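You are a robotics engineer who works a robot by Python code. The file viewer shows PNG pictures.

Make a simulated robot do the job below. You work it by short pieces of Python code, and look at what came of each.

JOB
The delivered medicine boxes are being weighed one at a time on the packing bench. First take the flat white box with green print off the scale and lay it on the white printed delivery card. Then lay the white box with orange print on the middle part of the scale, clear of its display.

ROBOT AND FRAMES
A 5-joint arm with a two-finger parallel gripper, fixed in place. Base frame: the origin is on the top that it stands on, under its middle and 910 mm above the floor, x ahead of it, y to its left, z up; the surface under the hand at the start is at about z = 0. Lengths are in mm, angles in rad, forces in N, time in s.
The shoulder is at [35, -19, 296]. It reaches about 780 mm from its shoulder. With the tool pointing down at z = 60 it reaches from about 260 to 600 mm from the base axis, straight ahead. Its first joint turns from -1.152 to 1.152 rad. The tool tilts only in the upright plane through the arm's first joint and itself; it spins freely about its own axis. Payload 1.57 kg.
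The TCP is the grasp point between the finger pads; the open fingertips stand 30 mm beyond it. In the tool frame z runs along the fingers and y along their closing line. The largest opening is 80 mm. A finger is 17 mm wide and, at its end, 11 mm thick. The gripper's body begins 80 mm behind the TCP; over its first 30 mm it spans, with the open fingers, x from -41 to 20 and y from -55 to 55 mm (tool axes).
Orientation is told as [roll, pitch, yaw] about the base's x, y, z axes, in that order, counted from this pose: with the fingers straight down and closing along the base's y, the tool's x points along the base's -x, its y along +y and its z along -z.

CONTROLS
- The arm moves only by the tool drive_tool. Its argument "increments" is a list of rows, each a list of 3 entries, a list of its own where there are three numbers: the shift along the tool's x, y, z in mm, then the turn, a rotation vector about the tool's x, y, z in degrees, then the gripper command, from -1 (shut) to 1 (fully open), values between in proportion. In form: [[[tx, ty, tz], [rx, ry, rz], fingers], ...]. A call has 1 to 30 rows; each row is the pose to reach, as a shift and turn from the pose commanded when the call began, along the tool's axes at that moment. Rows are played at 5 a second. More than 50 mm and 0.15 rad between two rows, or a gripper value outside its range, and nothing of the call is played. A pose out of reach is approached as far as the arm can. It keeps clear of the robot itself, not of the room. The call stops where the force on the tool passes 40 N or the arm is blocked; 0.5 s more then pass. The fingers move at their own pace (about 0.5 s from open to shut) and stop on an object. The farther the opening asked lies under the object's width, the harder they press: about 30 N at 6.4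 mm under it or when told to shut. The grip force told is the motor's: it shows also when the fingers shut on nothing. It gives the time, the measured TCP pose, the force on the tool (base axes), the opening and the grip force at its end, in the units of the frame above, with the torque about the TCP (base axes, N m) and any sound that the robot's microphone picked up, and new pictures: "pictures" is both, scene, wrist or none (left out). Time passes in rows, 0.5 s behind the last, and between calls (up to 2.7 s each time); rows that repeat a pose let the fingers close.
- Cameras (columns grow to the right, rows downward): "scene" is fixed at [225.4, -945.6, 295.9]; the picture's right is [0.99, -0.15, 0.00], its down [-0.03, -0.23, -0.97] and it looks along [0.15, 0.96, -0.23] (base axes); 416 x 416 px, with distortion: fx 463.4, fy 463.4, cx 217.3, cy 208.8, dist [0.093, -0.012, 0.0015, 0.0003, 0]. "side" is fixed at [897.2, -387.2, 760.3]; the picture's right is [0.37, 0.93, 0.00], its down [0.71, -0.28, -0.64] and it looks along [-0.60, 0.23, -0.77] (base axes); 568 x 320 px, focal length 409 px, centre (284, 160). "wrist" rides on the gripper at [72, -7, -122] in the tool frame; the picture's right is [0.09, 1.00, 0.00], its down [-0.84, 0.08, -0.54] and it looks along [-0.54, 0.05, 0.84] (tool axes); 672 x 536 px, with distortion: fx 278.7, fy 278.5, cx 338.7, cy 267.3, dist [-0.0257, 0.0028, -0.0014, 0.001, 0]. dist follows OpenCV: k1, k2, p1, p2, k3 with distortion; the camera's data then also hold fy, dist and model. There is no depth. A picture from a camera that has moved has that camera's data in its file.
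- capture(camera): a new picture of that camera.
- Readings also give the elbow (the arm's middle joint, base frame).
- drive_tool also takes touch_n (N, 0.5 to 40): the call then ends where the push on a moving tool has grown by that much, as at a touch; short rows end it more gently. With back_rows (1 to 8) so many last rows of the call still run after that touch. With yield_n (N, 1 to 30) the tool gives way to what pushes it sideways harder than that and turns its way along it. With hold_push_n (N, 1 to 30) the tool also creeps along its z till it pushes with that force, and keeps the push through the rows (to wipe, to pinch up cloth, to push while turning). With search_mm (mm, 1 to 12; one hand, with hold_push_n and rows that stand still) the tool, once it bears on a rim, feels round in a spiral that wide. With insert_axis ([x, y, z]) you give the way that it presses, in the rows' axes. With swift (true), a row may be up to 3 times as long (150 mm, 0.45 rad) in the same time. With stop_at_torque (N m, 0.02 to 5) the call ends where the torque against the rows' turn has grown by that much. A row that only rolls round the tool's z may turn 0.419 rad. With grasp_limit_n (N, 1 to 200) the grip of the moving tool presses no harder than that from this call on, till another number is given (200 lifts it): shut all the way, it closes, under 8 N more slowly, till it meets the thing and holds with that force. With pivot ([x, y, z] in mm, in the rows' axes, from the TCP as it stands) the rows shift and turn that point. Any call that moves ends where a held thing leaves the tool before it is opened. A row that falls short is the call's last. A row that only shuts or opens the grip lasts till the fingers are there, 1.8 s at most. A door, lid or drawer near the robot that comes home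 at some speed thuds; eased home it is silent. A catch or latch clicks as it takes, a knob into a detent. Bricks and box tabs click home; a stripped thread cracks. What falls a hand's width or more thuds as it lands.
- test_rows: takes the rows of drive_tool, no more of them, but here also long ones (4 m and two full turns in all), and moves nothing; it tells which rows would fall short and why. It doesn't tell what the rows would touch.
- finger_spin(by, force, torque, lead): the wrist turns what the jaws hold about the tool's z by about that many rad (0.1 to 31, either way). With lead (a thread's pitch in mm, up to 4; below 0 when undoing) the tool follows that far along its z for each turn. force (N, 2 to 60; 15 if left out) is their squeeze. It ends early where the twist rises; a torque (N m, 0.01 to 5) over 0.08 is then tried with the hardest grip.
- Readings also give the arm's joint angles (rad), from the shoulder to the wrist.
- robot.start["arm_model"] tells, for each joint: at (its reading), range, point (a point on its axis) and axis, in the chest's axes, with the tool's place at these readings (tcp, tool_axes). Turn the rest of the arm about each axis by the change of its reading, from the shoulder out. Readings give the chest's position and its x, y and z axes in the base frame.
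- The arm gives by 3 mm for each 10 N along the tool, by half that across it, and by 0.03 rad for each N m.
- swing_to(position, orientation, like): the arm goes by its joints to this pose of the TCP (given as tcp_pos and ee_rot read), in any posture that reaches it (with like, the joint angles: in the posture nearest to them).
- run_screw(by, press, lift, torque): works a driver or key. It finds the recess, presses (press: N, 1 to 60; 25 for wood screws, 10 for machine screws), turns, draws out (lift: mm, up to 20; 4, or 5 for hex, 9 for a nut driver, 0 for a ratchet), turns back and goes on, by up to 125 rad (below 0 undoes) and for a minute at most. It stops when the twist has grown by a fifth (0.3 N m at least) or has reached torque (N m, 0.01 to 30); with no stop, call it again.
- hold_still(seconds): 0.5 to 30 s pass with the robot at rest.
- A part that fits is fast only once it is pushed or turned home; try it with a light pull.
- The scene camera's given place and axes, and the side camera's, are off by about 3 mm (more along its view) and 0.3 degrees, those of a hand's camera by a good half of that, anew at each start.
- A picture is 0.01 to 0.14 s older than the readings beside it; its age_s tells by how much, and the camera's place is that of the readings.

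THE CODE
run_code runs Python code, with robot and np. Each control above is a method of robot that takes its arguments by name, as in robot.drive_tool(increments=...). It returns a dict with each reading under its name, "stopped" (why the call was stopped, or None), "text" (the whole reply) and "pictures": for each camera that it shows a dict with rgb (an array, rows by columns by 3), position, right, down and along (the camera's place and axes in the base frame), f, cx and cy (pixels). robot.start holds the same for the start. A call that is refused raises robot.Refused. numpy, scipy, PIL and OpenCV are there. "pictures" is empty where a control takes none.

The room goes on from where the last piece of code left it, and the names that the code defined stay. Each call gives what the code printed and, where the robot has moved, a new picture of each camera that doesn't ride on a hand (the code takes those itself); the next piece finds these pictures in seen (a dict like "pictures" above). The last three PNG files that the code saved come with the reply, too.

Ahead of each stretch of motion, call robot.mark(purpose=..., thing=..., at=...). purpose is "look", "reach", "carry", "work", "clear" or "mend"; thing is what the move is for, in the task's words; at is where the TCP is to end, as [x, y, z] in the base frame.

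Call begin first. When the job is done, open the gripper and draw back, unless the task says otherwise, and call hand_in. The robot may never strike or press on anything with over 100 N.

Request:
begin()

```text
The code runs in /workdir/runs/start0.
t: 0.0
tcp_pos: [357.5, -188.5, 315.6]
ee_rot: [0.001, 0.001, 0.0]
force: [0.2, -0.1, 1.0]
torque: [-0.01, -0.02, 0.0]
width: 80.0
grasp_force: 0.0
joint angles: [0.482, 0.15, 0.0, 1.557, 0.0, 1.436, -0.482]
elbow: [91.7, -45.7, 546.2]
chest position: [0.9, 1.0, 296.5]
chest axes: [[1.0, 0.0002, 0.0], [-0.0002, 1.0, 0.0], [0.0, 0.0, 1.0]]
at 0 s; pictures: scene, side
```

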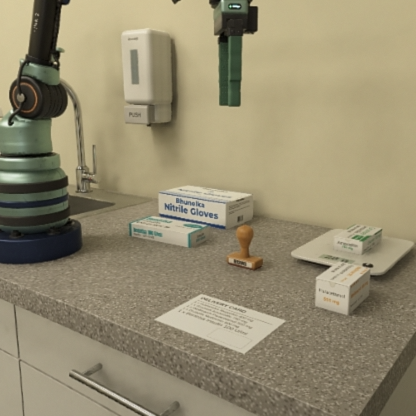

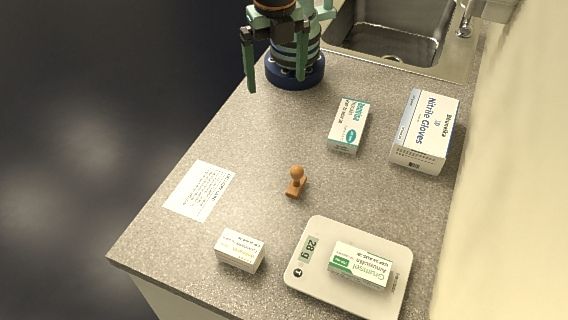

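```python
import numpy as np, cv2
from PIL import Image
print(robot.start.keys())
print(robot.start['arm_model'])
print(robot.start['text'])
pics={}
for c in ['scene','side','wrist']:
    r=robot.capture(camera=c)
    p=r['pictures'][c]; pics[c]=p
    print({k:v for k,v in p.items() if k!='rgb'})
    im=Image.fromarray(p['rgb']); s=3 if c!='wrist' else 2
    im.resize((im.width*s,im.height*s),Image.LANCZOS).save(c+'.png')
```

```text
dict_keys(['stopped', 'text', 't', 'tcp_pos', 'ee_rot', 'force', 'torque', 'width', 'grasp_force', 'joint angles', 'elbow', 'chest position', 'chest axes', 'pictures', 'arm_model'])
{'at': [0.48206, 0.14957, 0.0, 1.55596, 0.0, 1.43606, -0.48223], 'range': [[-1.11701, 1.11701], [-1.46608, 2.05949], [0.0, 0.0], [0.03491, 2.56563], [0.0, 0.0], [-1.8675, 2.16421], [-3.00197, 3.00197]], 'point': [[0.0, 0.0, -106.0], [35.4, -18.5, 0.0], [45.6, -23.9, 76.4], [90.3, -47.3, 251.2], [178.1, -93.2, 261.8], [358.7, -187.7, 234.2], [358.7, -187.7, 174.2]], 'axis': [[0.0, 0.0, -1.0], [0.4636, 0.886, 0.0], [0.0, 0.0, 0.0], [0.4636, 0.886, 0.0], [0.0, 0.0, 0.0], [0.4636, 0.886, 0.0], [0.0, 0.0, -1.0]], 'slides': [False, False, False, False, False, False, False], 'tcp': [358.7, -187.7, 19.2], 'tool_axes': [[-1.0, -0.0003, 0.0], [-0.0003, 1.0, 0.0], [0.0, 0.0, -1.0]]}
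t: 0.0
tcp_pos: [357.5, -188.5, 315.6]
ee_rot: [0.001, 0.001, 0.0]
force: [0.2, -0.1, 1.0]
torque: [-0.01, -0.02, 0.0]
width: 80.0
grasp_force: 0.0
joint angles: [0.482, 0.15, 0.0, 1.557, 0.0, 1.436, -0.482]
elbow: [91.7, -45.7, 546.2]
chest position: [0.9, 1.0, 296.5]
chest axes: [[1.0, 0.0002, 0.0], [-0.0002, 1.0, 0.0], [0.0, 0.0, 1.0]]
{'position': array([ 225.4, -945.6,  295.9]), 'right': array([ 0.9888, -0.1493,  0.    ]), 'down': array([-0.0341, -0.2258, -0.9736]), 'along': array([ 0.1454,  0.9627, -0.2283]), 'f': 463.4, 'cx': 217.3, 'cy': 208.8, 'fy': 463.4, 'dist': array([ 0.093 , -0.012 ,  0.0015,  0.0003,  0.    ]), 'model': 'radial', 'age_s': 0.032}
{'position': array([ 897.2, -387.2,  760.3]), 'right': array([0.3652, 0.9309, 0.    ]), 'down': array([ 0.7128, -0.2796, -0.6432]), 'along': array([-0.5988,  0.2349, -0.7657]), 'f': 408.6, 'cx': 284.0, 'cy': 160.0, 'age_s': 0.032}
{'position': array([ 286.8, -194.3,  437.4]), 'right': array([-9.270e-02,  9.957e-01,  7.000e-04]), 'down': array([0.8369, 0.0776, 0.5419]), 'along': array([ 0.5395,  0.0509, -0.8405]), 'f': 278.7, 'cx': 338.7, 'cy': 267.3, 'fy': 278.5, 'dist': array([-0.0257,  0.0028, -0.0014,  0.001 ,  0.    ]), 'model': 'radial', 'age_s': 0.026}
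at 0 s; pictures: scene.png, side.png, wrist.png
```

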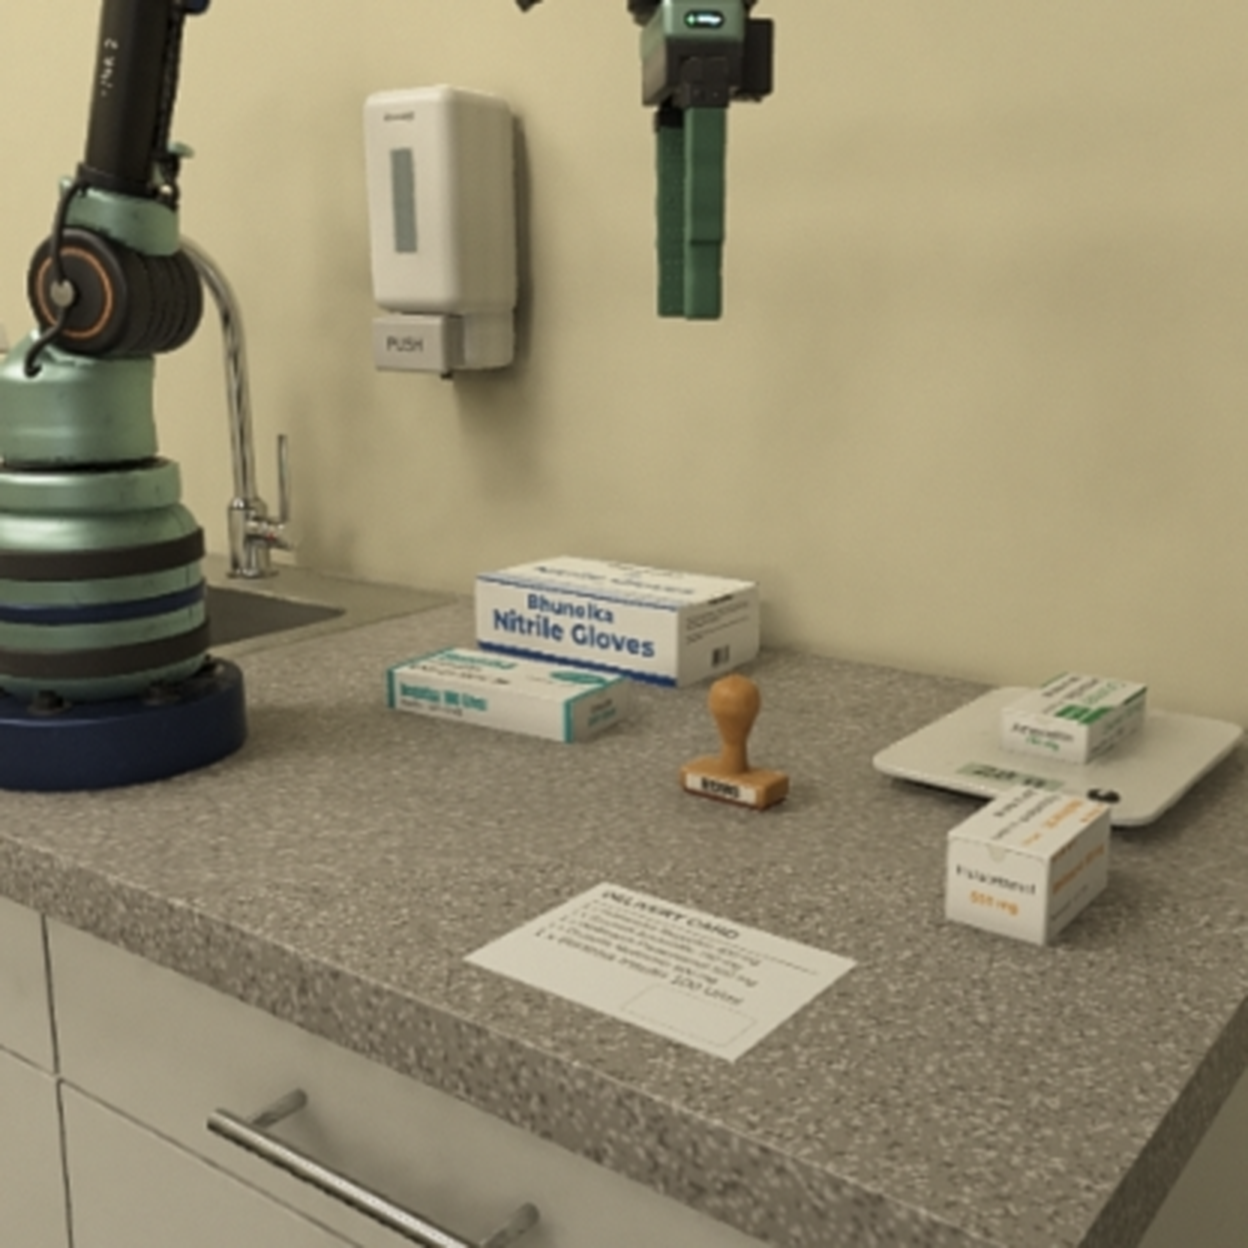

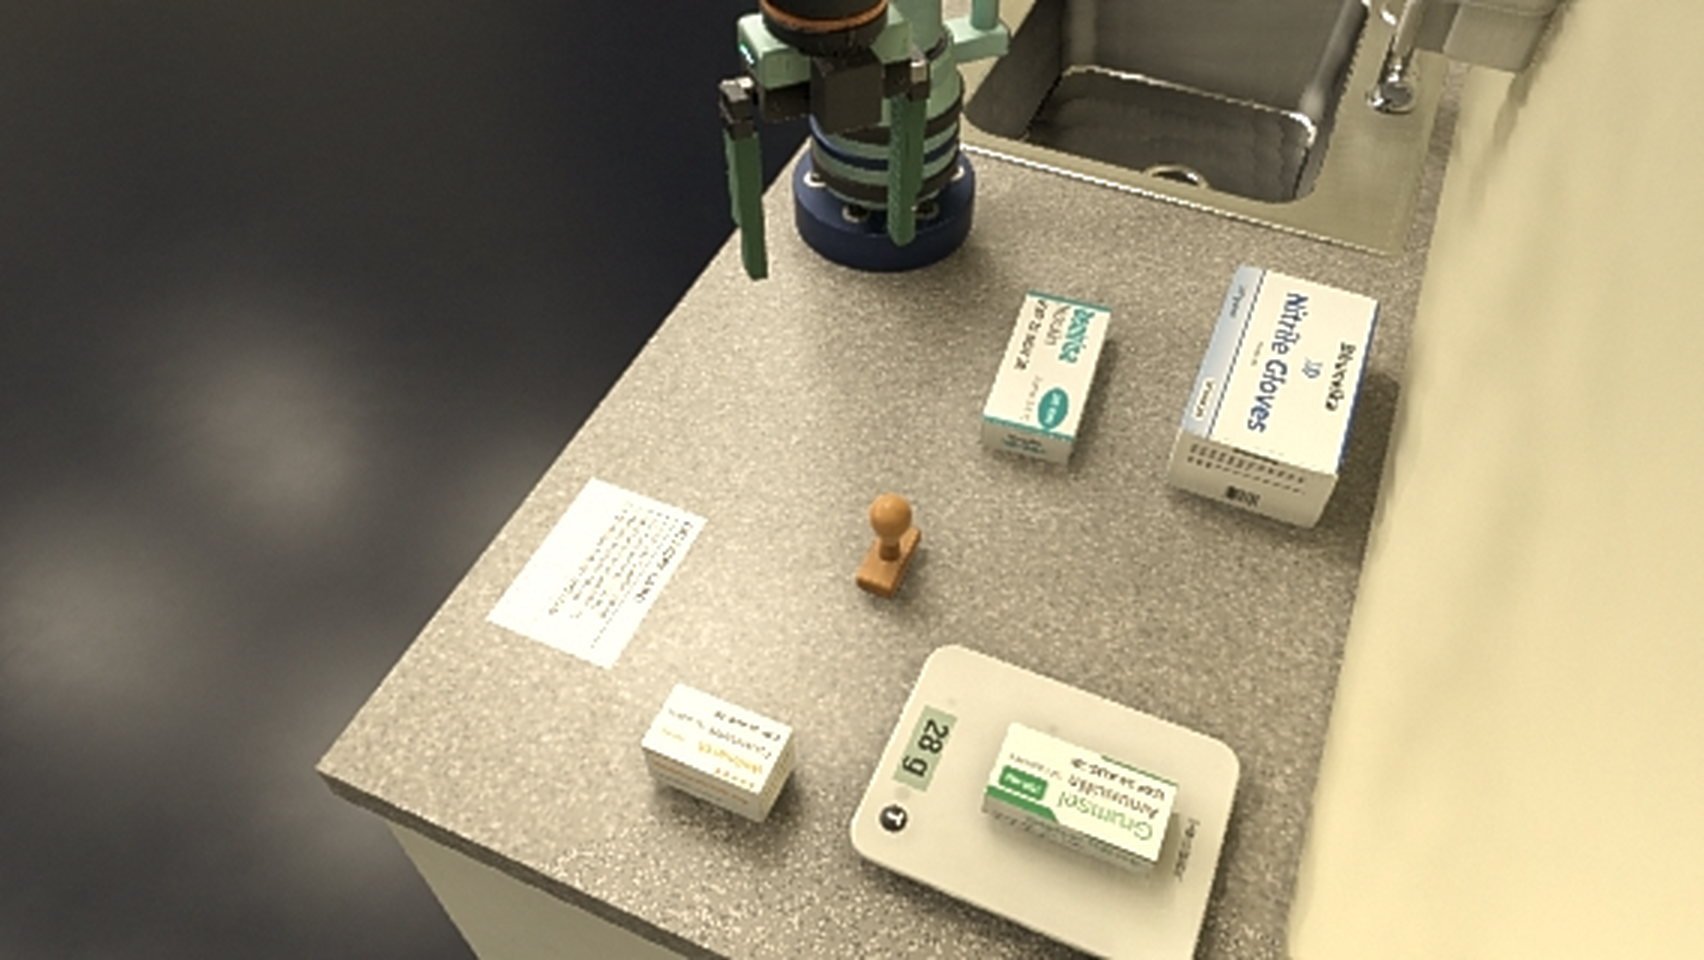

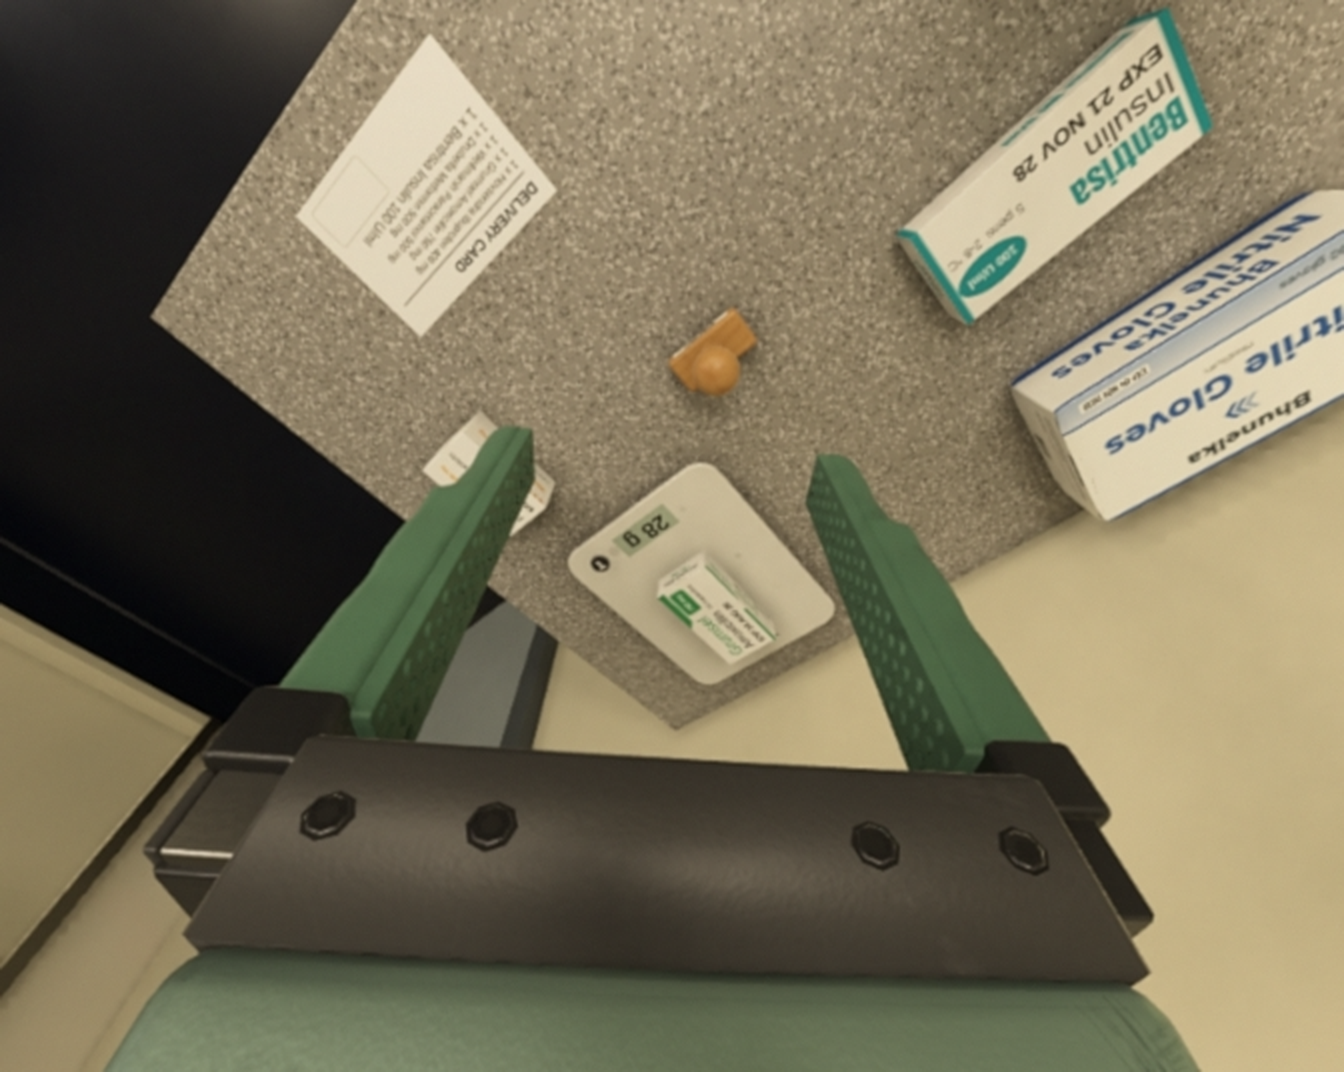

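```python
from PIL import ImageDraw
from scipy.spatial.transform import Rotation as Rot
def KD(p):
    K=np.array([[p['f'],0,p['cx']],[0,p.get('fy',p['f']),p['cy']],[0,0,1.]])
    return K,np.array(p.get('dist',np.zeros(5)),float)
def Rc(p): return np.array([p['right'],p['down'],p['along']],float)
def ray(p,uv):
    K,D=KD(p); n=cv2.undistortPoints(np.array([[uv]],float),K,D)[0,0]
    d=Rc(p).T@np.array([n[0],n[1],1]); return np.array(p['position'],float),d/np.linalg.norm(d)
def onz(p,uv,z=0):
    o,d=ray(p,uv); return o+d*(z-o[2])/d[2]
def proj(p,X):
    K,D=KD(p); X=np.atleast_2d(X).astype(float); Xc=(X-p['position'])@Rc(p).T
    return cv2.projectPoints(Xc,np.zeros(3),np.zeros(3),K,D)[0][:,0]
def tri(obs):
    A=np.zeros((3,3));b=np.zeros(3)
    for p,uv in obs:
        o,d=ray(p,uv);M=np.eye(3)-np.outer(d,d);A+=M;b+=M@o
    X=np.linalg.solve(A,b)
    return X,[np.round(proj(p,X)[0]-uv,1) for p,uv in obs]
def crop(p,box,s,name,segs=None,step=10):
    im=Image.fromarray(p['rgb']).crop(box); im=im.resize((im.width*s,im.height*s),Image.BICUBIC)
    d=ImageDraw.Draw(im)
    for u in range((box[0]//step+1)*step,box[2],step):
        x=(u-box[0]+.5)*s; d.line([x,0,x,8],fill='red'); d.text((x+2,8),str(u),fill='red')
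    for v in range((box[1]//step+1)*step,box[3],step):
        y=(v-box[1]+.5)*s; d.line([0,y,8,y],fill='red'); d.text((10,y-5),str(v),fill='red')
    if segs is not None:
        for a,b in segs:
            q=proj(p,np.linspace(a,b,8)); q=(q-np.array(box[:2])+.5)*s
            d.line([tuple(x) for x in q],fill='magenta')
    im.save(name); return im
crop(pics['scene'],(280,210,416,325),9,'a.png')
crop(pics['side'],(205,205,425,320),7,'b.png')
crop(pics['wrist'],(200,195,430,355),6,'c.png')
```

```text
at 0 s; pictures: a.png, b.png, c.png
```

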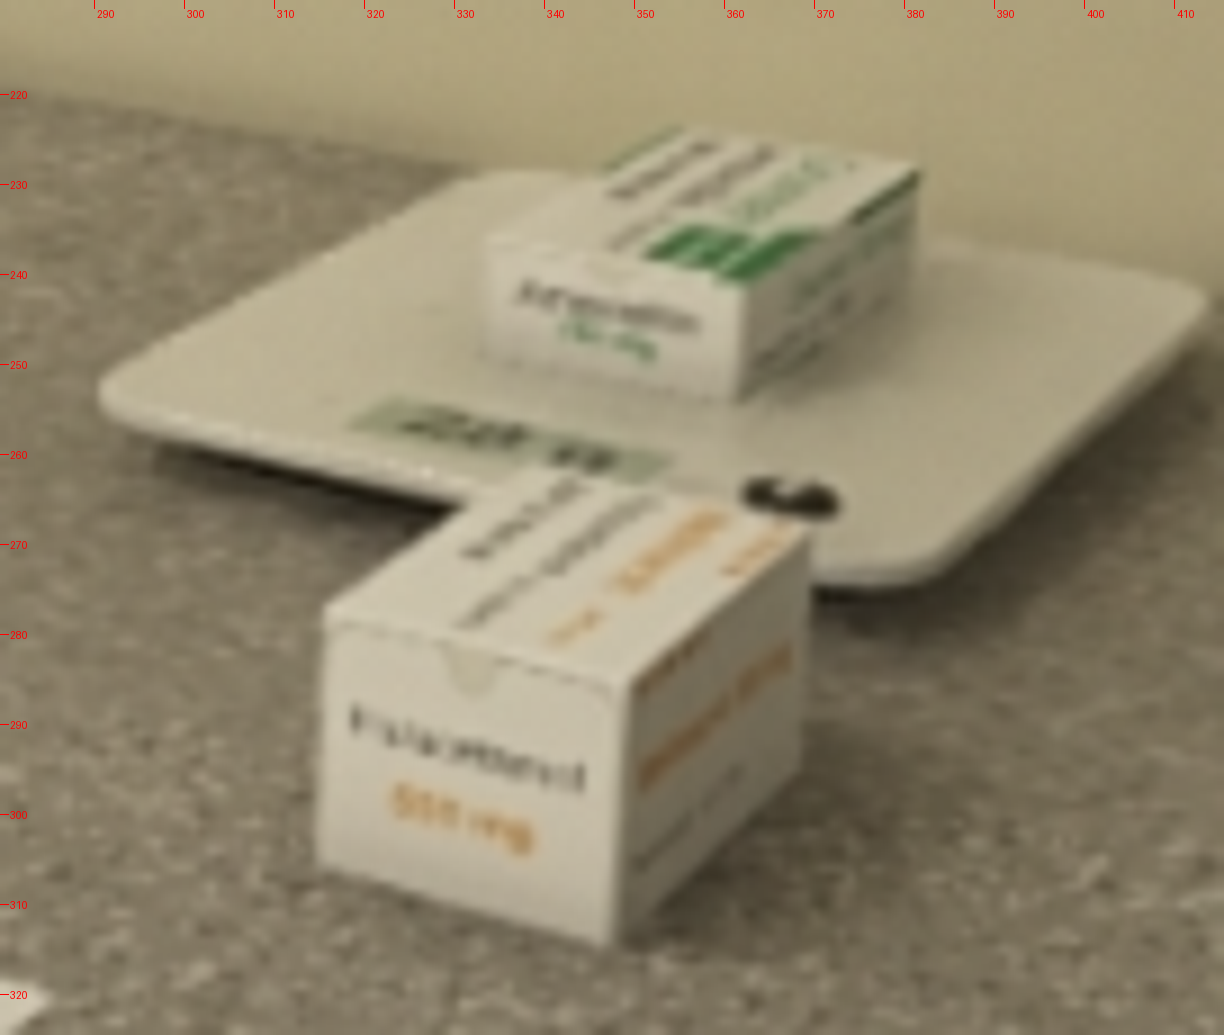

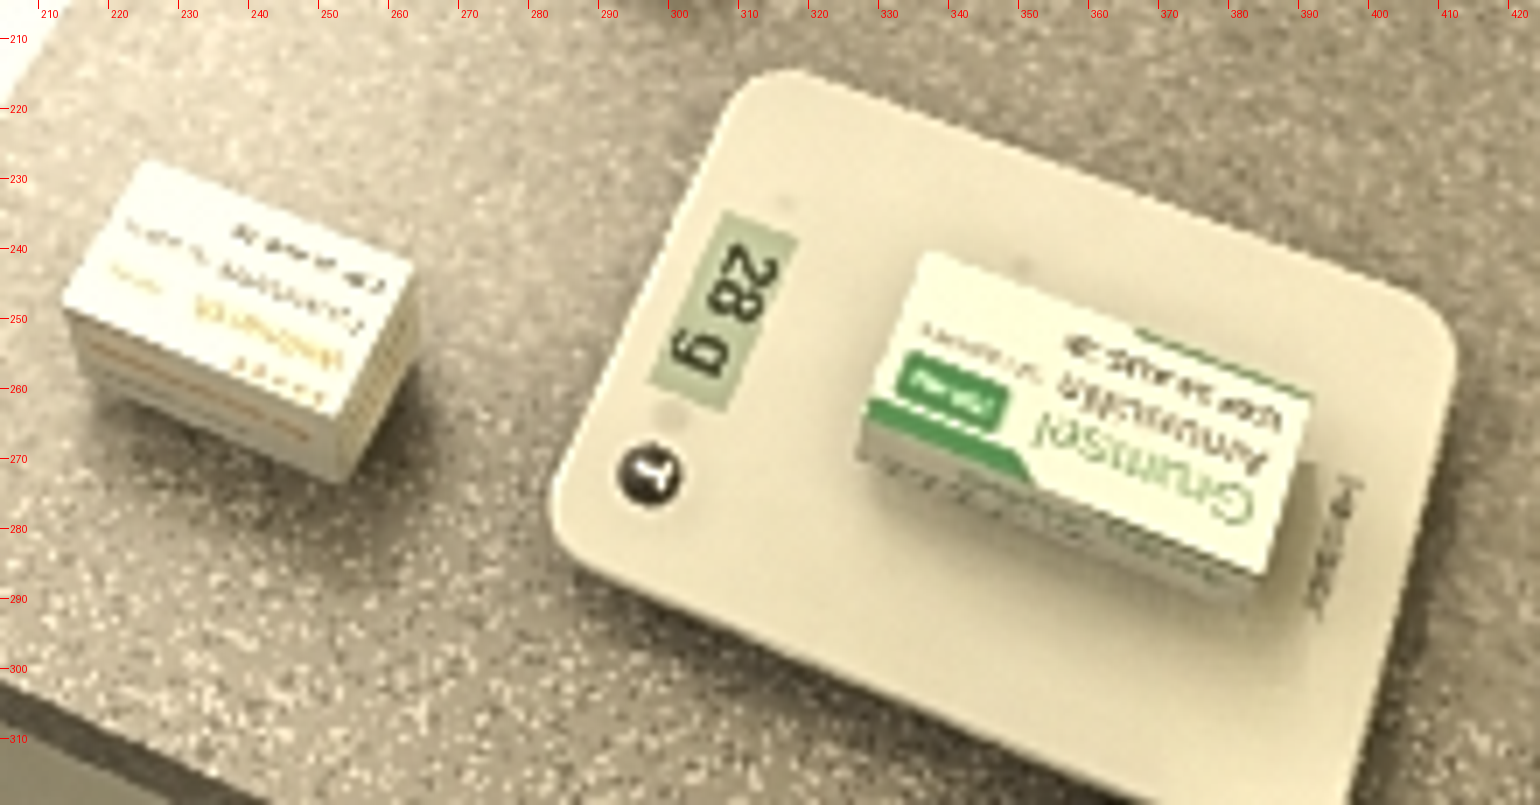

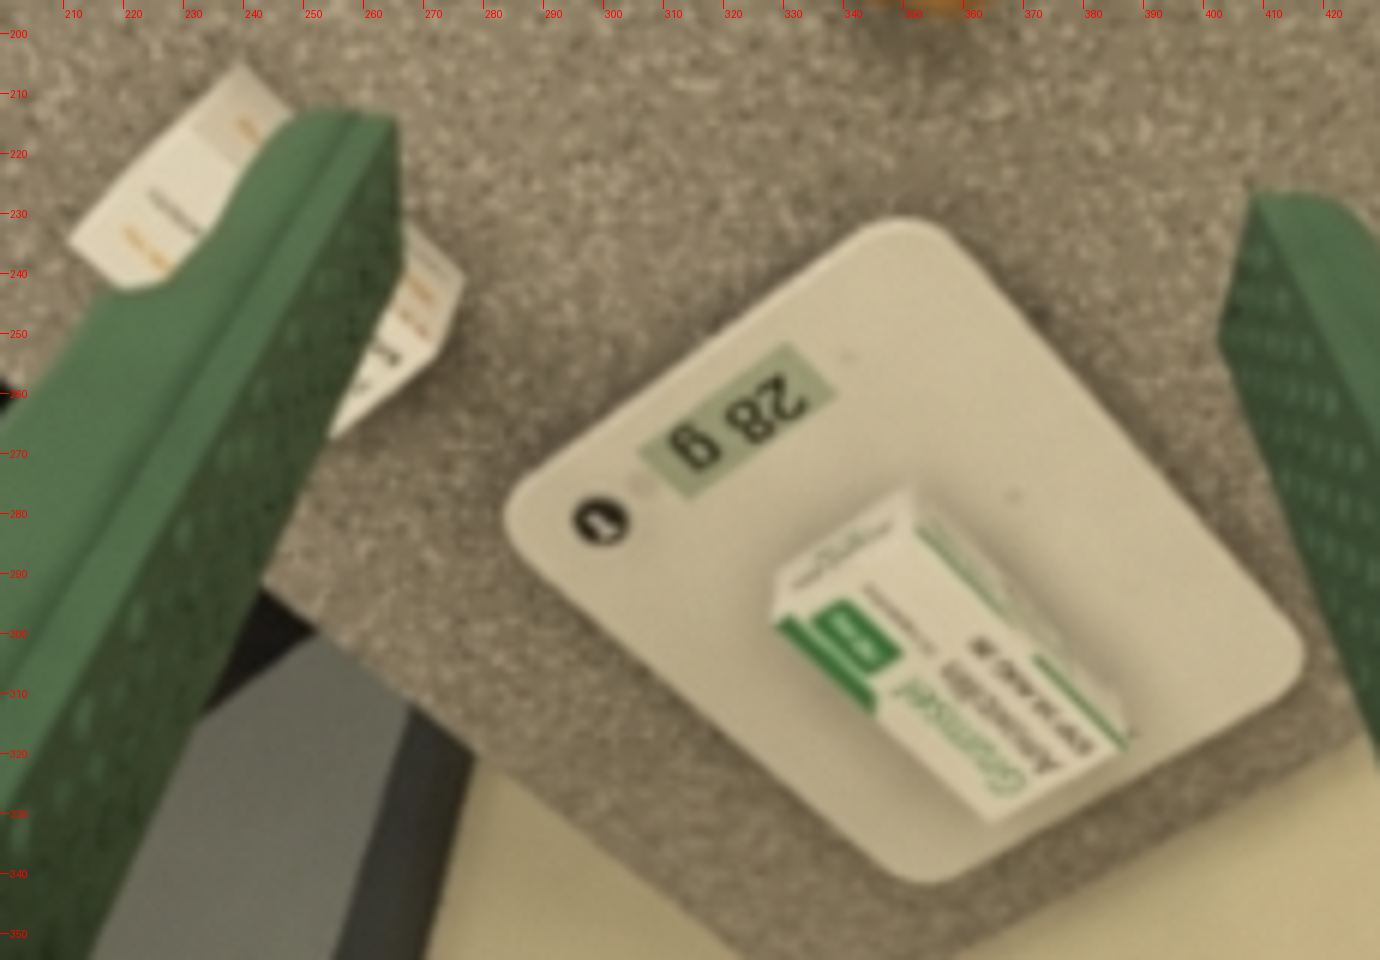

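```python
np.set_printoptions(precision=1,suppress=True)
S,D_,W=pics['scene'],pics['side'],pics['wrist']
a=lambda x,y:(S,np.array([280+x/9-.5,210+y/9-.5]))
b=lambda x,y:(D_,np.array([205+x/7-.5,205+y/7-.5]))
c=lambda x,y:(W,np.array([200+x/6-.5,195+y/6-.5]))
A=lambda x,y:(S,np.array([x/3-.5,y/3-.5]))
B=lambda x,y:(D_,np.array([x/3-.5,y/3-.5]))
C=lambda x,y:(W,np.array([x/2-.5,y/2-.5]))
pts={
'g1':[a(743,286),b(864,410),c(770,622)],
'g2':[a(484,236),b(926,248),c(905,532)],
'g3':[a(680,123),b(1313,396),c(1130,750)],
'g4':[a(922,166),b(1264,574),c(993,826)],
'g1b':[a(738,402),b(856,456)],
'g2b':[a(482,355),c(908,483)],
'o1':[a(627,688),b(62,302),c(67,241)],
'o2':[a(325,610),b(146,158)],
'o3':[a(530,463),b(415,263),c(437,355)],
'o4':[a(812,520),b(335,417)],
'o1b':[a(615,948),b(88,378)],
'o4b':[a(800,768),b(345,486)],
'o2b':[a(317,862),c(240,62)],
'T':[a(791,498),b(650,475),c(601,521)],
'd1':[a(390,396),b(725,209),c(787,341)],
'd2':[b(799,238),c(838,390)],
'd3':[a(678,456),b(724,414),c(690,500)],
'd4':[b(647,383),c(637,453)],
'c1':[A(601,882),B(594,478),C(556,189)],
'c2':[A(856,963),B(707,519),C(420,336)],
}
pts['d1']=[a(342,424),b(725,209),c(787,341)]
pts['d2']=[a(390,396),b(799,238),c(838,390)]
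pts['c1']=[A(601,882),B(707,519),C(556,189)]
pts['c2']=[A(856,963),B(608,668),C(420,336)]
pts['c3']=[A(734,1061),B(487,620),C(296,216)]
pts['c4']=[A(464,959),B(594,478),C(430,34)]
pts['stamp']=[A(735,700),B(890,515),C(716,369)]
P={}
for k,o in pts.items():
    X,e=tri(o);P[k]=X;print(k,X,e)
for n in 'goc':
    q=np.array([P[n+str(i)] for i in (1,2,3,4)]);print(n,q.mean(0),[(round(np.linalg.norm(q[(i+1)%4]-q[i]),1),round(np.degrees(np.arctan2(*(q[(i+1)%4]-q[i])[[1,0]])),1)) for i in range(4)])
print('wall',[onz(*C(*u)) for u in [(678,729),(960,577),(1080,515)]],[onz(*B(*u)) for u in [(1288,940),(1395,420)]])
zs=P['d3'][2]
print('scale edges',[onz(*c(*u),zs) for u in [(530,470),(850,235),(960,242),(1290,620),(1280,695),(960,875),(880,870),(520,560)]])
```

```text
g1 [ 605.1 -183.9   46.2] [array([ 0.1, -0.2]), array([-0. ,  0.1]), array([ 0.1, -0.2])]
g2 [ 567.1 -147.1   47.2] [array([ 0.6, -0.1]), array([-0.2, -0.1]), array([ 0.4, -0.4])]
g3 [645.5 -68.   47.3] [array([0.3, 0. ]), array([ 0.6, -0.5]), array([-0.5, -0.3])]
g4 [ 683.9 -105.8   46.2] [array([ 0.3, -0. ]), array([ 0.5, -0.4]), array([-0.3, -0.3])]
g1b [ 605.9 -184.2   21.2] [array([0.2, 0.1]), array([ 0. , -0.2])]
g2b [ 568.2 -145.6   20.7] [array([ 0.2, -0.2]), array([ 0.1, -0.3])]
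o1 [ 495.4 -375.8   45.9] [array([ 0.2, -0.4]), array([0.2, 0.2]), array([-0.2, -0.5])]
o2 [ 459.7 -341.9   46.5] [array([-0.1, -0.1]), array([-0. ,  0.1])]
o3 [ 520.2 -280.7   47.1] [array([ 0.3, -0.3]), array([0.4, 0.1]), array([-0.4, -0.6])]
o4 [ 554.7 -316.5   47.2] [array([0.5, 0.3]), array([ 0.1, -0.4])]
o1b [ 496.2 -374.8    1.9] [array([ 0.1, -0. ]), array([ 0., -0.])]
o4b [ 554.9 -316.5    3. ] [array([0.1, 0. ]), array([ 0. , -0.1])]
o2b [ 460.8 -340.3    2.3] [array([-0.1,  0. ]), array([-0. ,  0.1])]
T [ 590.6 -238.4   21.3] [array([0.3, 0. ]), array([ 0.5, -0.3]), array([-0.4, -0.2])]
d1 [ 522.4 -186.4   21.3] [array([0.2, 0. ]), array([ 0.3, -0.2]), array([-0.3, -0.2])]
d2 [ 538.3 -170.2   20.6] [array([0.1, 0.2]), array([ 0.2, -0.3]), array([-0.2,  0.1])]
d3 [ 580.9 -211.8   20.5] [array([0.4, 0.2]), array([ 0.5, -0.4]), array([-0.5, -0.2])]
d4 [ 565.1 -228.5   20.7] [array([ 0.5, -0.1]), array([-0.6, -0.2])]
c1 [ 299.2 -275.6    2.9] [array([ 0.1, -0.1]), array([0.3, 0.1]), array([-0.5, -0.4])]
c2 [ 403.8 -381.1    2.8] [array([ 0.1, -0.2]), array([0.5, 0.2]), array([-0.7, -0.6])]
c3 [ 330.8 -454.7    2.7] [array([-0.7, -0.1]), array([0.2, 0.2]), array([-0.3,  0.4])]
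c4 [ 226.3 -349.     2.7] [array([-1. , -0.6]), array([0.1, 0.5]), array([-0.2,  0.4])]
stamp [ 392.5 -159.9   63.8] [array([-0.5, -0.2]), array([0.4, 0.2]), array([-0.7,  0.2])]
g [ 625.4 -126.2   46.7] [(np.float64(52.9), np.float64(136.0)), (np.float64(111.3), np.float64(45.3)), (np.float64(53.9), np.float64(-44.5)), (np.float64(110.9), np.float64(-135.2))]
o [ 507.5 -328.7   46.7] [(np.float64(49.2), np.float64(136.4)), (np.float64(86.0), np.float64(45.3)), (np.float64(49.7), np.float64(-46.0)), (np.float64(83.9), np.float64(-135.0))]
c [ 315.  -365.1    2.8] [(np.float64(148.6), np.float64(-45.2)), (np.float64(103.7), np.float64(-134.8)), (np.float64(148.7), np.float64(134.7)), (np.float64(103.4), np.float64(45.2))]
wall [array([ 845.1, -142.5,    0. ]), array([590.6, 113.4,   0. ]), array([511.3, 199. ,  -0. ])] [array([744. , -39.4,   0. ]), array([406.6, 297.1,   0. ])]
scale edges [array([ 574.7, -259.4,   20.5]), array([ 488.2, -171.1,   20.5]), array([ 487.5, -140.7,   20.5]), array([610.5, -17.7,  20.5]), array([642.1, -13.3,  20.5]), array([ 736.4, -107.3,   20.5]), array([ 736.4, -136.1,   20.5]), array([ 609.1, -262.7,   20.5])]
at 0 s; pictures: none, as the robot has not moved
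```

```python
R0=np.diag([-1.,1,-1])
def Rof(r): return Rot.from_euler('xyz',r['ee_rot']).as_matrix()@R0
def ori(p,tilt,yaw):
    rh=np.array([p[0],p[1],0.]);rh/=np.linalg.norm(rh);t=np.cross([0,0,1],rh)
    z=np.sin(np.radians(tilt))*rh+np.array([0,0,-np.cos(np.radians(tilt))])
    L=np.array([np.cos(np.radians(yaw)),np.sin(np.radians(yaw)),0])
    y=np.cross(z,-L);y/=np.linalg.norm(y);x=np.cross(y,z)
    return np.array([x,y,z]).T
cur_p=np.array(robot.start['tcp_pos'],float);cur_R=Rof(robot.start)
def row(p,R,w):
    return [(cur_R.T@(np.array(p)-cur_p)).tolist(),np.degrees(Rot.from_matrix(cur_R.T@R).as_rotvec()).tolist(),float(np.clip(w/40-1,-1,1))]
U=np.array([1,1,0])/2**.5;V=np.array([1,-1,0])/2**.5
G=np.array([625.4,-126.2,0])
for off in (0,22):
  for tilt in (5,7,8,9,11,13):
    p=G-off*U+[0,0,57]
    r=robot.test_rows(increments=[row(p,ori(p,tilt,45.2),70)])
    print(off,tilt,r['text'])
```

```text
0 5 would fall short: row 1 (row 1: the arm is stretched; short by 29.0 mm and 0.07 rad; no clear posture reaches the last pose from here)
0 7 would fall short: row 1 (row 1: the arm is stretched; short by 17.0 mm and 0.035 rad; no clear posture reaches the last pose from here; it does with the tool turned by [0.0, -0.262, 0.0] rad about the base axes)
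0 8 would fall short: row 1 (row 1: the arm is stretched; short by 12.0 mm and 0.017 rad; no clear posture reaches the last pose from here; it does with the tool turned by [0.0, -0.262, 0.0] rad about the base axes)
0 9 would fall short: row 1 (row 1: the arm is stretched; short by 5.0 mm and 0.017 rad; no clear posture reaches the last pose from here; it does with the tool turned by [0.0, -0.262, 0.017] rad about the base axes)
0 11 every row is in reach
0 13 every row is in reach
22 5 would fall short: row 1 (row 1: the arm is stretched; short by 10.0 mm and 0.017 rad; no clear posture reaches the last pose from here; it does with the tool turned by [0.0, -0.262, 0.0] rad about the base axes)
22 7 every row is in reach
22 8 every row is in reach
22 9 every row is in reach
22 11 every row is in reach
22 13 every row is in reach
at 0 s; pictures: scene, side
```

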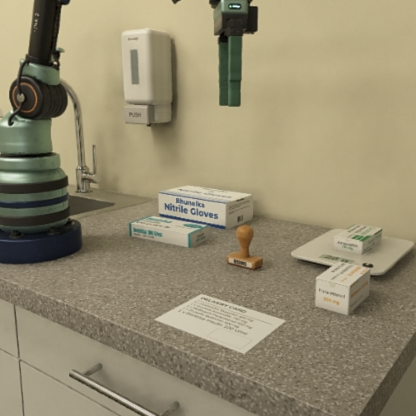

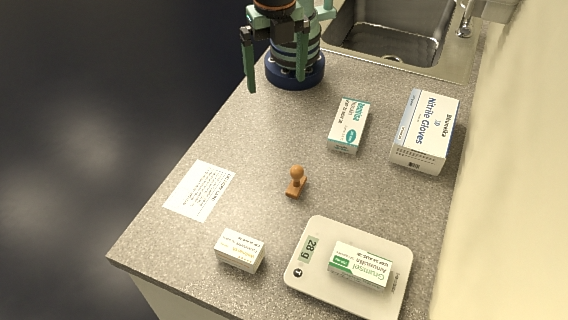

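```python
from math import comb
def bez(C,s):
    C=np.array(C,float);n=len(C)-1
    return sum(comb(n,i)*s**i*(1-s)**(n-i)*C[i] for i in range(n+1))
# state: x,y,z,tilt,yaw,width
state=np.array([*cur_p,0,0,80.])
def plan(ctrl,n):
    out=[]
    for i in range(1,n+1):
        t=i/n;s=t*t*(3-2*t); out.append(bez([state]+list(ctrl),s))
    return out
def rows_of(sts): return [row(s[:3],ori(s[:3],s[3],s[4]),s[5]) for s in sts]
def check(sts):
    al=[state]+list(sts)
    dp=max(np.linalg.norm(al[i+1][:3]-al[i][:3]) for i in range(len(sts)))
    Rs=[ori(s[:3],s[3],s[4]) for s in al]
    dr=max(Rot.from_matrix(Rs[i].T@Rs[i+1]).magnitude() for i in range(len(sts)))
    t=robot.test_rows(increments=rows_of(sts))['text'];print('step',round(dp,1),round(dr,3),t)
    return dp<49 and dr<.148 and 'every row is in reach' in t
def go(sts,**kw):
    global state,cur_p,cur_R,last
    assert check(sts)
    last=robot.drive_tool(increments=rows_of(sts),**kw);print(last['text'])
    state=np.array(sts[-1],float);cur_p=state[:3].copy();cur_R=ori(cur_p,state[3],state[4])
    print('cmd',state,'err',np.array(last['tcp_pos'])-cur_p,np.degrees(Rot.from_matrix(Rof(last)@cur_R.T).as_rotvec()))
    return last
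def boxsegs(c,L,Wd,z0,z1,yaw):
    u=np.array([np.cos(np.radians(yaw)),np.sin(np.radians(yaw)),0]);v=np.array([u[1],-u[0],0])
    q=[np.array([c[0],c[1],0])+i*L/2*u+j*Wd/2*v for i,j in [(-1,-1),(-1,1),(1,1),(1,-1)]]
    sg=[]
    for i in range(4):
        for z in (z0,z1): sg.append((q[i]+[0,0,z],q[(i+1)%4]+[0,0,z]))
        sg.append((q[i]+[0,0,z0],q[i]+[0,0,z1]))
    return sg
gc=G-20*U+[0,0,38]
zt=ori(gc,8.5,45.2)[:,2]
pre=gc-zt*62
robot.mark(purpose='reach',thing='flat white box with green print',at=(gc-zt*22).tolist())
sts=plan([[*(pre-zt*110+[-25,0,0]),8.5,45.2,72],[*pre,8.5,45.2,70]],14)
r=go(sts,pictures='wrist')
W1=r['pictures']['wrist']
crop(W1,(120,60,560,420),3,'a.png',boxsegs(G,111,53.4,21,46.7,45.2),step=20)
```

```text
step 38.0 0.114 every row is in reach
t: 3.1
tcp_pos: [602.8, -137.2, 100.1]
ee_rot: [-0.125, -0.077, 0.799]
force: [-0.5, 0.5, 0.7]
torque: [-0.01, 0.01, 0.02]
width: 69.8
grasp_force: 0.0
joint angles: [0.223, 1.199, 0.0, 0.634, 0.0, 1.161, -1.019]
elbow: [278.9, -65.2, 367.4]
joints allow a turn about the tool's z of: [4.014, -1.92]
chest position: [0.9, 1.0, 296.5]
chest axes: [[1.0, 0.0, 0.0], [0.0, 1.0, 0.0], [0.0, 0.0, 1.0]]
cmd [ 602.3 -138.3   99.3    8.5   45.2   70. ] err [0.5 1.1 0.8] [0.  0.1 0. ]
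at 3 s; pictures: scene, side, a.png
```

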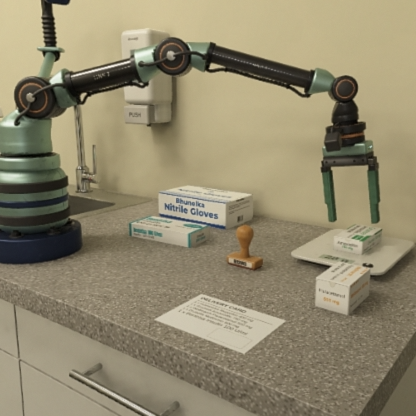

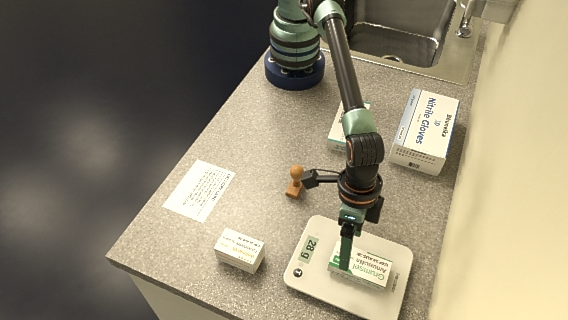

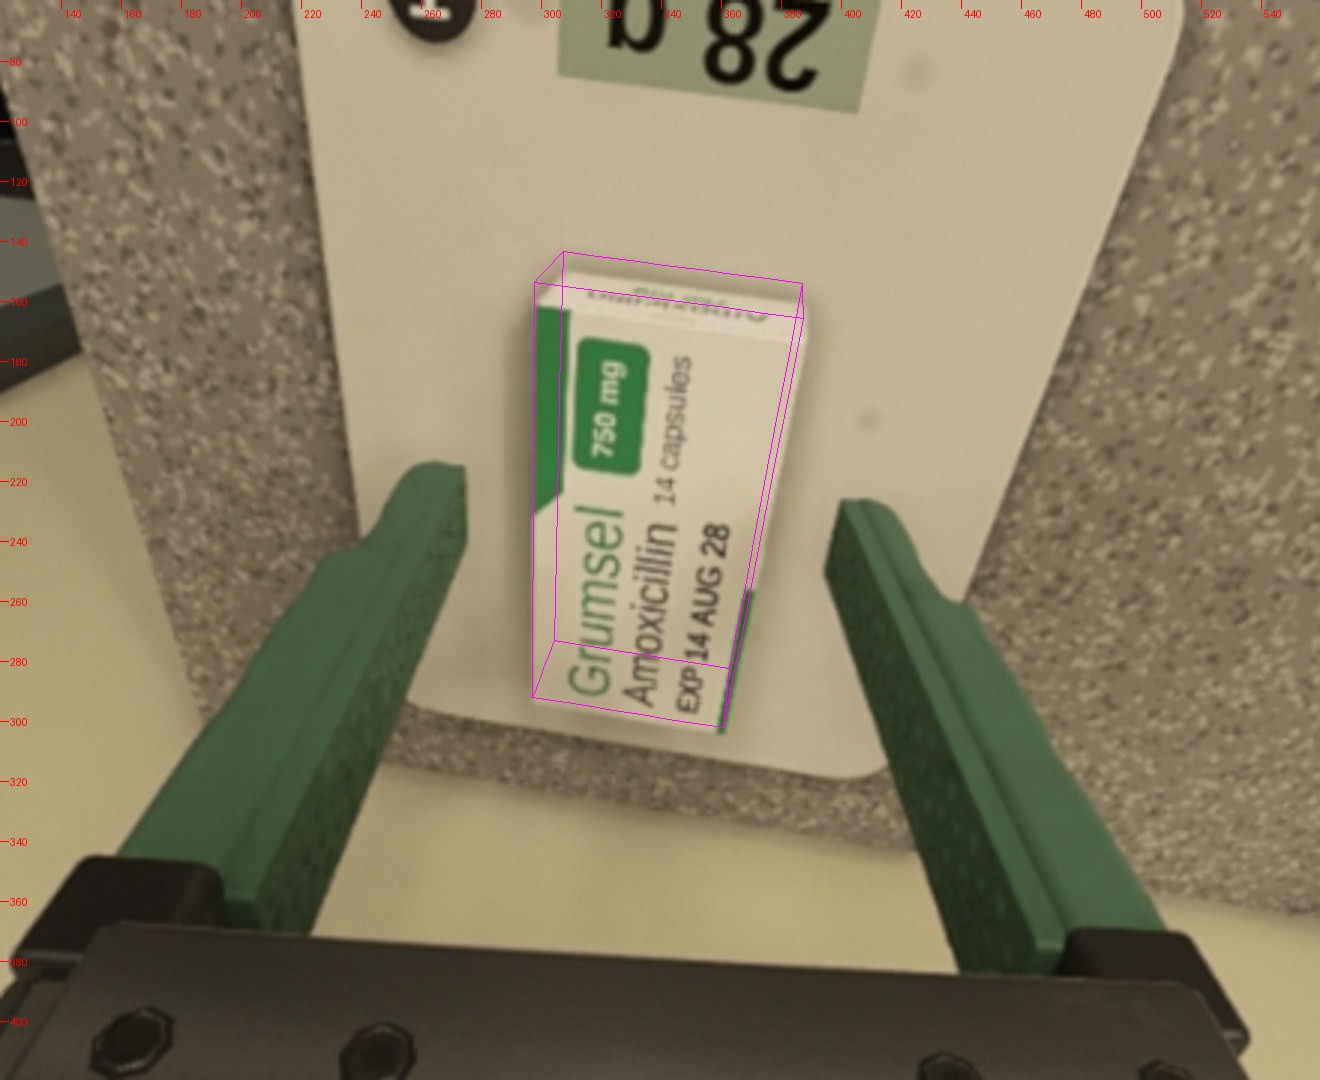

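```python
from scipy.optimize import least_squares
w1=lambda x,y:(W1,np.array([120+x/3-.5,60+y/3-.5]))
for k,u in dict(g1=(536,305),g2=(806,342),g3=(724,735),g4=(532,704),d2=(858,114),d3=(557,75),g1b=(563,271),g2b=(803,304)).items(): pts[k].append(w1(*u))
def adj(p,d):
    q=dict(p);M=Rc(p);q['position']=np.array(p['position'])+M.T@d[:3];M2=Rot.from_rotvec(np.radians(d[3:])).as_matrix()@M
    q['right'],q['down'],q['along']=M2;return q
ci=lambda p:{416:0,320:1,536:2}[p['rgb'].shape[0]]
keys=list(pts)
def res(x):
    d=x[:18].reshape(3,6);X=dict(zip(keys,x[18:].reshape(-1,3)));o=[]
    for k in keys:
        for p,uv in pts[k]: o+=list((proj(adj(p,d[ci(p)]),X[k])[0]-uv)/.5)
    for i,s in enumerate((1,1,.6)): o+=list(d[i]/(s*np.array([3,3,4,.3,.3,.3])))
    for k in ['c1','c2','c3','c4','o1b','o2b','o4b']: o.append((X[k][2]-.2)/.7)
    return np.array(o)
sol=least_squares(res,np.r_[np.zeros(18),np.array([P[k] for k in keys]).ravel()])
dc=sol.x[:18].reshape(3,6);Q=dict(zip(keys,sol.x[18:].reshape(-1,3)));print(sol.cost,np.round(dc,2))
for k in keys:print(k,Q[k])
for n in 'goc':
    q=np.array([Q[n+str(i)] for i in (1,2,3,4)]);print(n,q.mean(0),[(round(float(np.linalg.norm(q[(i+1)%4]-q[i])),1),round(float(np.degrees(np.arctan2(*(q[(i+1)%4]-q[i])[[1,0]]))),1)) for i in range(4)])
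def fingersegs(r):
    R=Rof(r);p=np.array(r['tcp_pos']);w=r['width']/2;sg=[]
    for s in (-1,1):
        q=[p+R@np.array([i*8.5,s*(w+j),30]) for i,j in [(-1,0),(1,0),(1,11),(-1,11)]]
        sg+=[(q[i],q[(i+1)%4]) for i in range(4)]
    return sg
crop(adj(seen['scene'],dc[0]),(300,180,416,280),9,'a.png',fingersegs(last))
crop(adj(W1,dc[2]),(220,130,460,330),5,'b.png',fingersegs(last))
```

```text
17.936605216511186 [[-1.5 -1.5 -3.5  0.1  0.  -0. ]
 [ 1.5 -0.1 -0.4  0.  -0.1  0.2]
 [ 1.4 -1.5  0.1  0.1 -0.2  0. ]]
g1 [ 606.4 -180.6   44.4]
g2 [ 567.6 -142.5   45.3]
g3 [645.8 -64.4  44.8]
g4 [ 684.8 -102.4   44.1]
g1b [ 606.5 -180.9   19.1]
g2b [ 567.9 -142.5   18.8]
o1 [ 495.8 -373.3   43.7]
o2 [ 460.2 -338.7   44.4]
o3 [ 520.5 -277.8   45.1]
o4 [ 555.6 -313.2   45.3]
o1b [ 497.  -371.9   -0.2]
o4b [ 556.  -313.1    0.4]
o2b [ 460.7 -338.1    0.2]
T [ 591.3 -235.3   19.2]
d1 [ 522.6 -183.2   19.2]
d2 [ 539.  -166.4   18.3]
d3 [ 581.6 -209.2   18.7]
d4 [ 565.5 -225.2   18.4]
c1 [ 298.4 -272.7    0.4]
c2 [ 403.8 -378.3    0.2]
c3 [ 330.4 -452.4    0.2]
c4 [ 225.1 -346.8    0.2]
stamp [ 391.8 -156.7   61.8]
g [ 626.1 -122.5   44.6] [(54.4, 135.6), (110.6, 45.0), (54.5, -44.3), (110.7, -135.1)]
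o [ 508.  -325.7   44.6] [(49.7, 135.8), (85.7, 45.3), (49.8, -45.2), (84.8, -134.8)]
c [ 314.5 -362.5    0.3] [(149.2, -45.1), (104.3, -134.7), (149.1, 134.9), (104.2, 45.3)]
at 3 s; pictures: a.png, b.png
```

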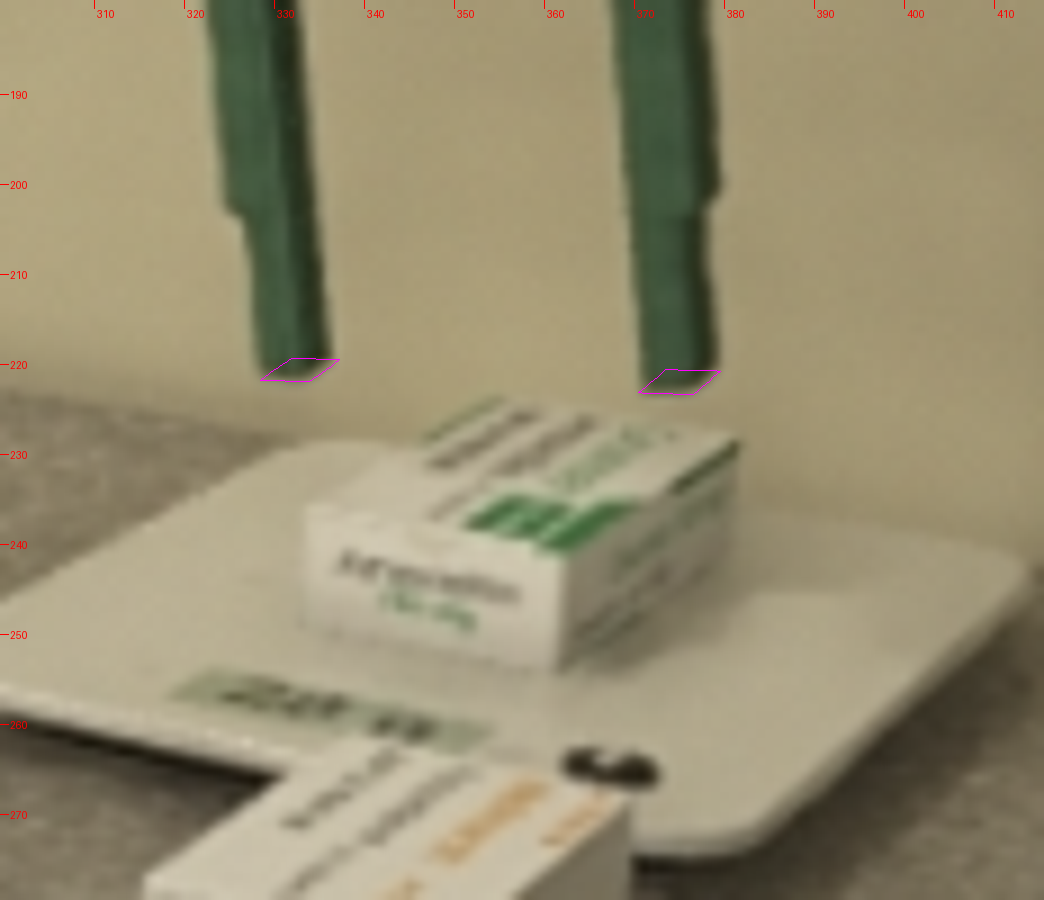

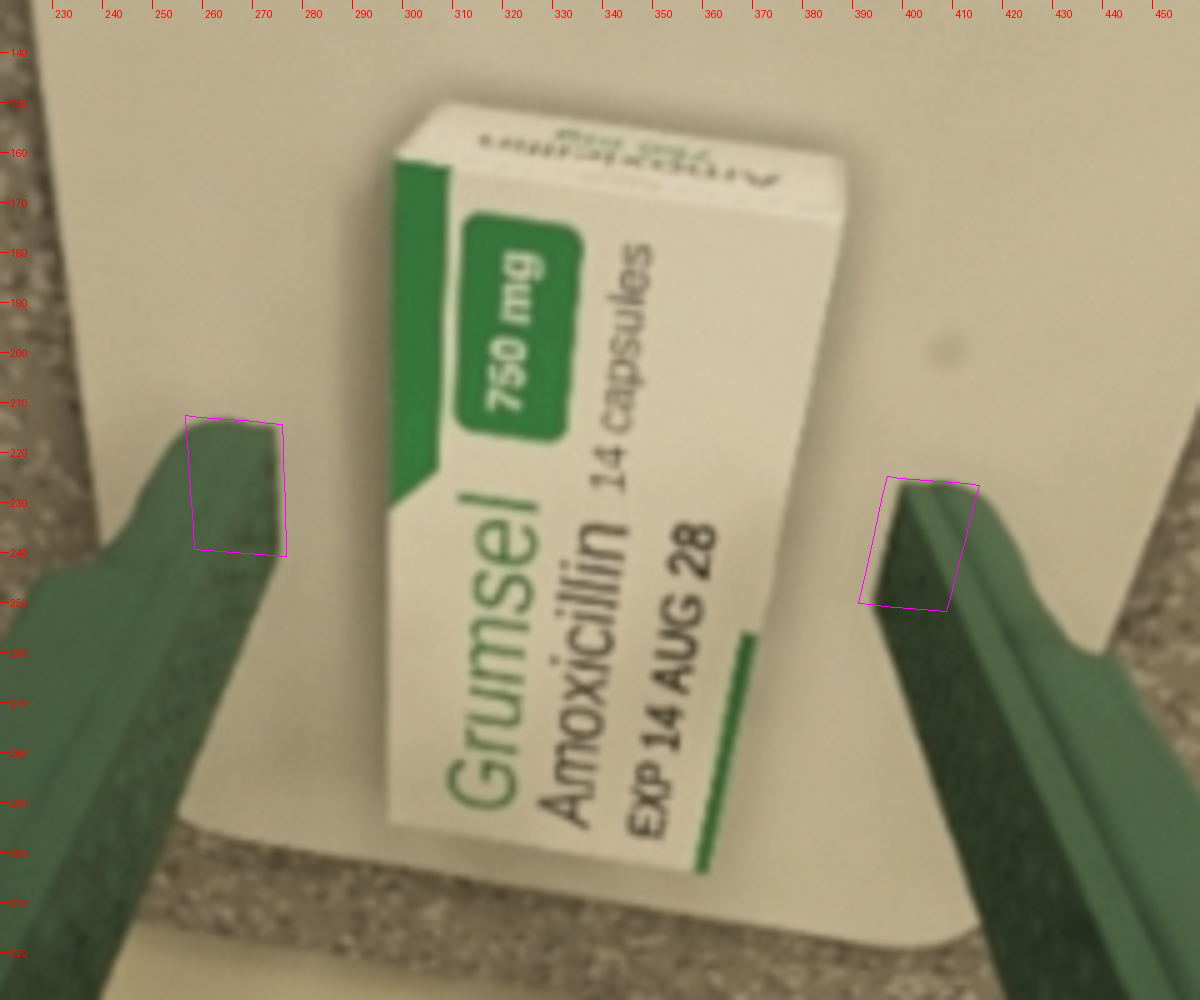

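```python
G=np.array([626.1,-122.5,0]);O=np.array([508,-325.7,0]);CARD=np.array([314.5,-362.5,0])
cur_p=cur_p+np.array([.5,.8,.5]);state[:3]=cur_p
gc=G-20*U+[0,0,35];zt=ori(gc,8.5,45.1)[:,2];gp=gc-zt*22.5
robot.mark(purpose='reach',thing='flat white box with green print',at=gp.tolist())
sts=plan([[*gp,8.5,45.1,70]],5)
sts+= [np.array([*gp,8.5,45.1,70.]),np.array([*gp,8.5,45.1,0.])]
r=go(sts,pictures='wrist',grasp_limit_n=12)
W2=r['pictures']['wrist'];r_g=r
crop(adj(W2,dc[2]),(120,60,560,420),3,'a.png',boxsegs(G,110.6,54.4,18.8,44.6,45.1),step=20)
```

```text
step 12.7 0.001 every row is in reach
t: 7.8
tcp_pos: [612.1, -134.4, 72.8]
ee_rot: [-0.134, -0.082, 0.799]
force: [-3.8, 6.2, 29.7]
mean force: [-3.49, 1.3, 32.85]
torque: [0.14, 0.24, -0.08]
width: 0.4
grasp_force: 1.6
joint angles: [0.216, 1.307, 0.0, 0.522, 0.0, 1.155, -1.009]
elbow: [285.8, -63.1, 339.8]
joints allow a turn about the tool's z of: [4.014, -1.92]
chest position: [0.8, 1.0, 296.5]
chest axes: [[1.0, 0.0, 0.0004], [0.0, 1.0, -0.0001], [-0.0004, 0.0001, 1.0]]
cmd [ 608.7 -135.9   57.3    8.5   45.1    0. ] err [ 3.4  1.5 15.5] [-0.2 -0.5  0.1]
at 8 s; pictures: scene, side, a.png
```

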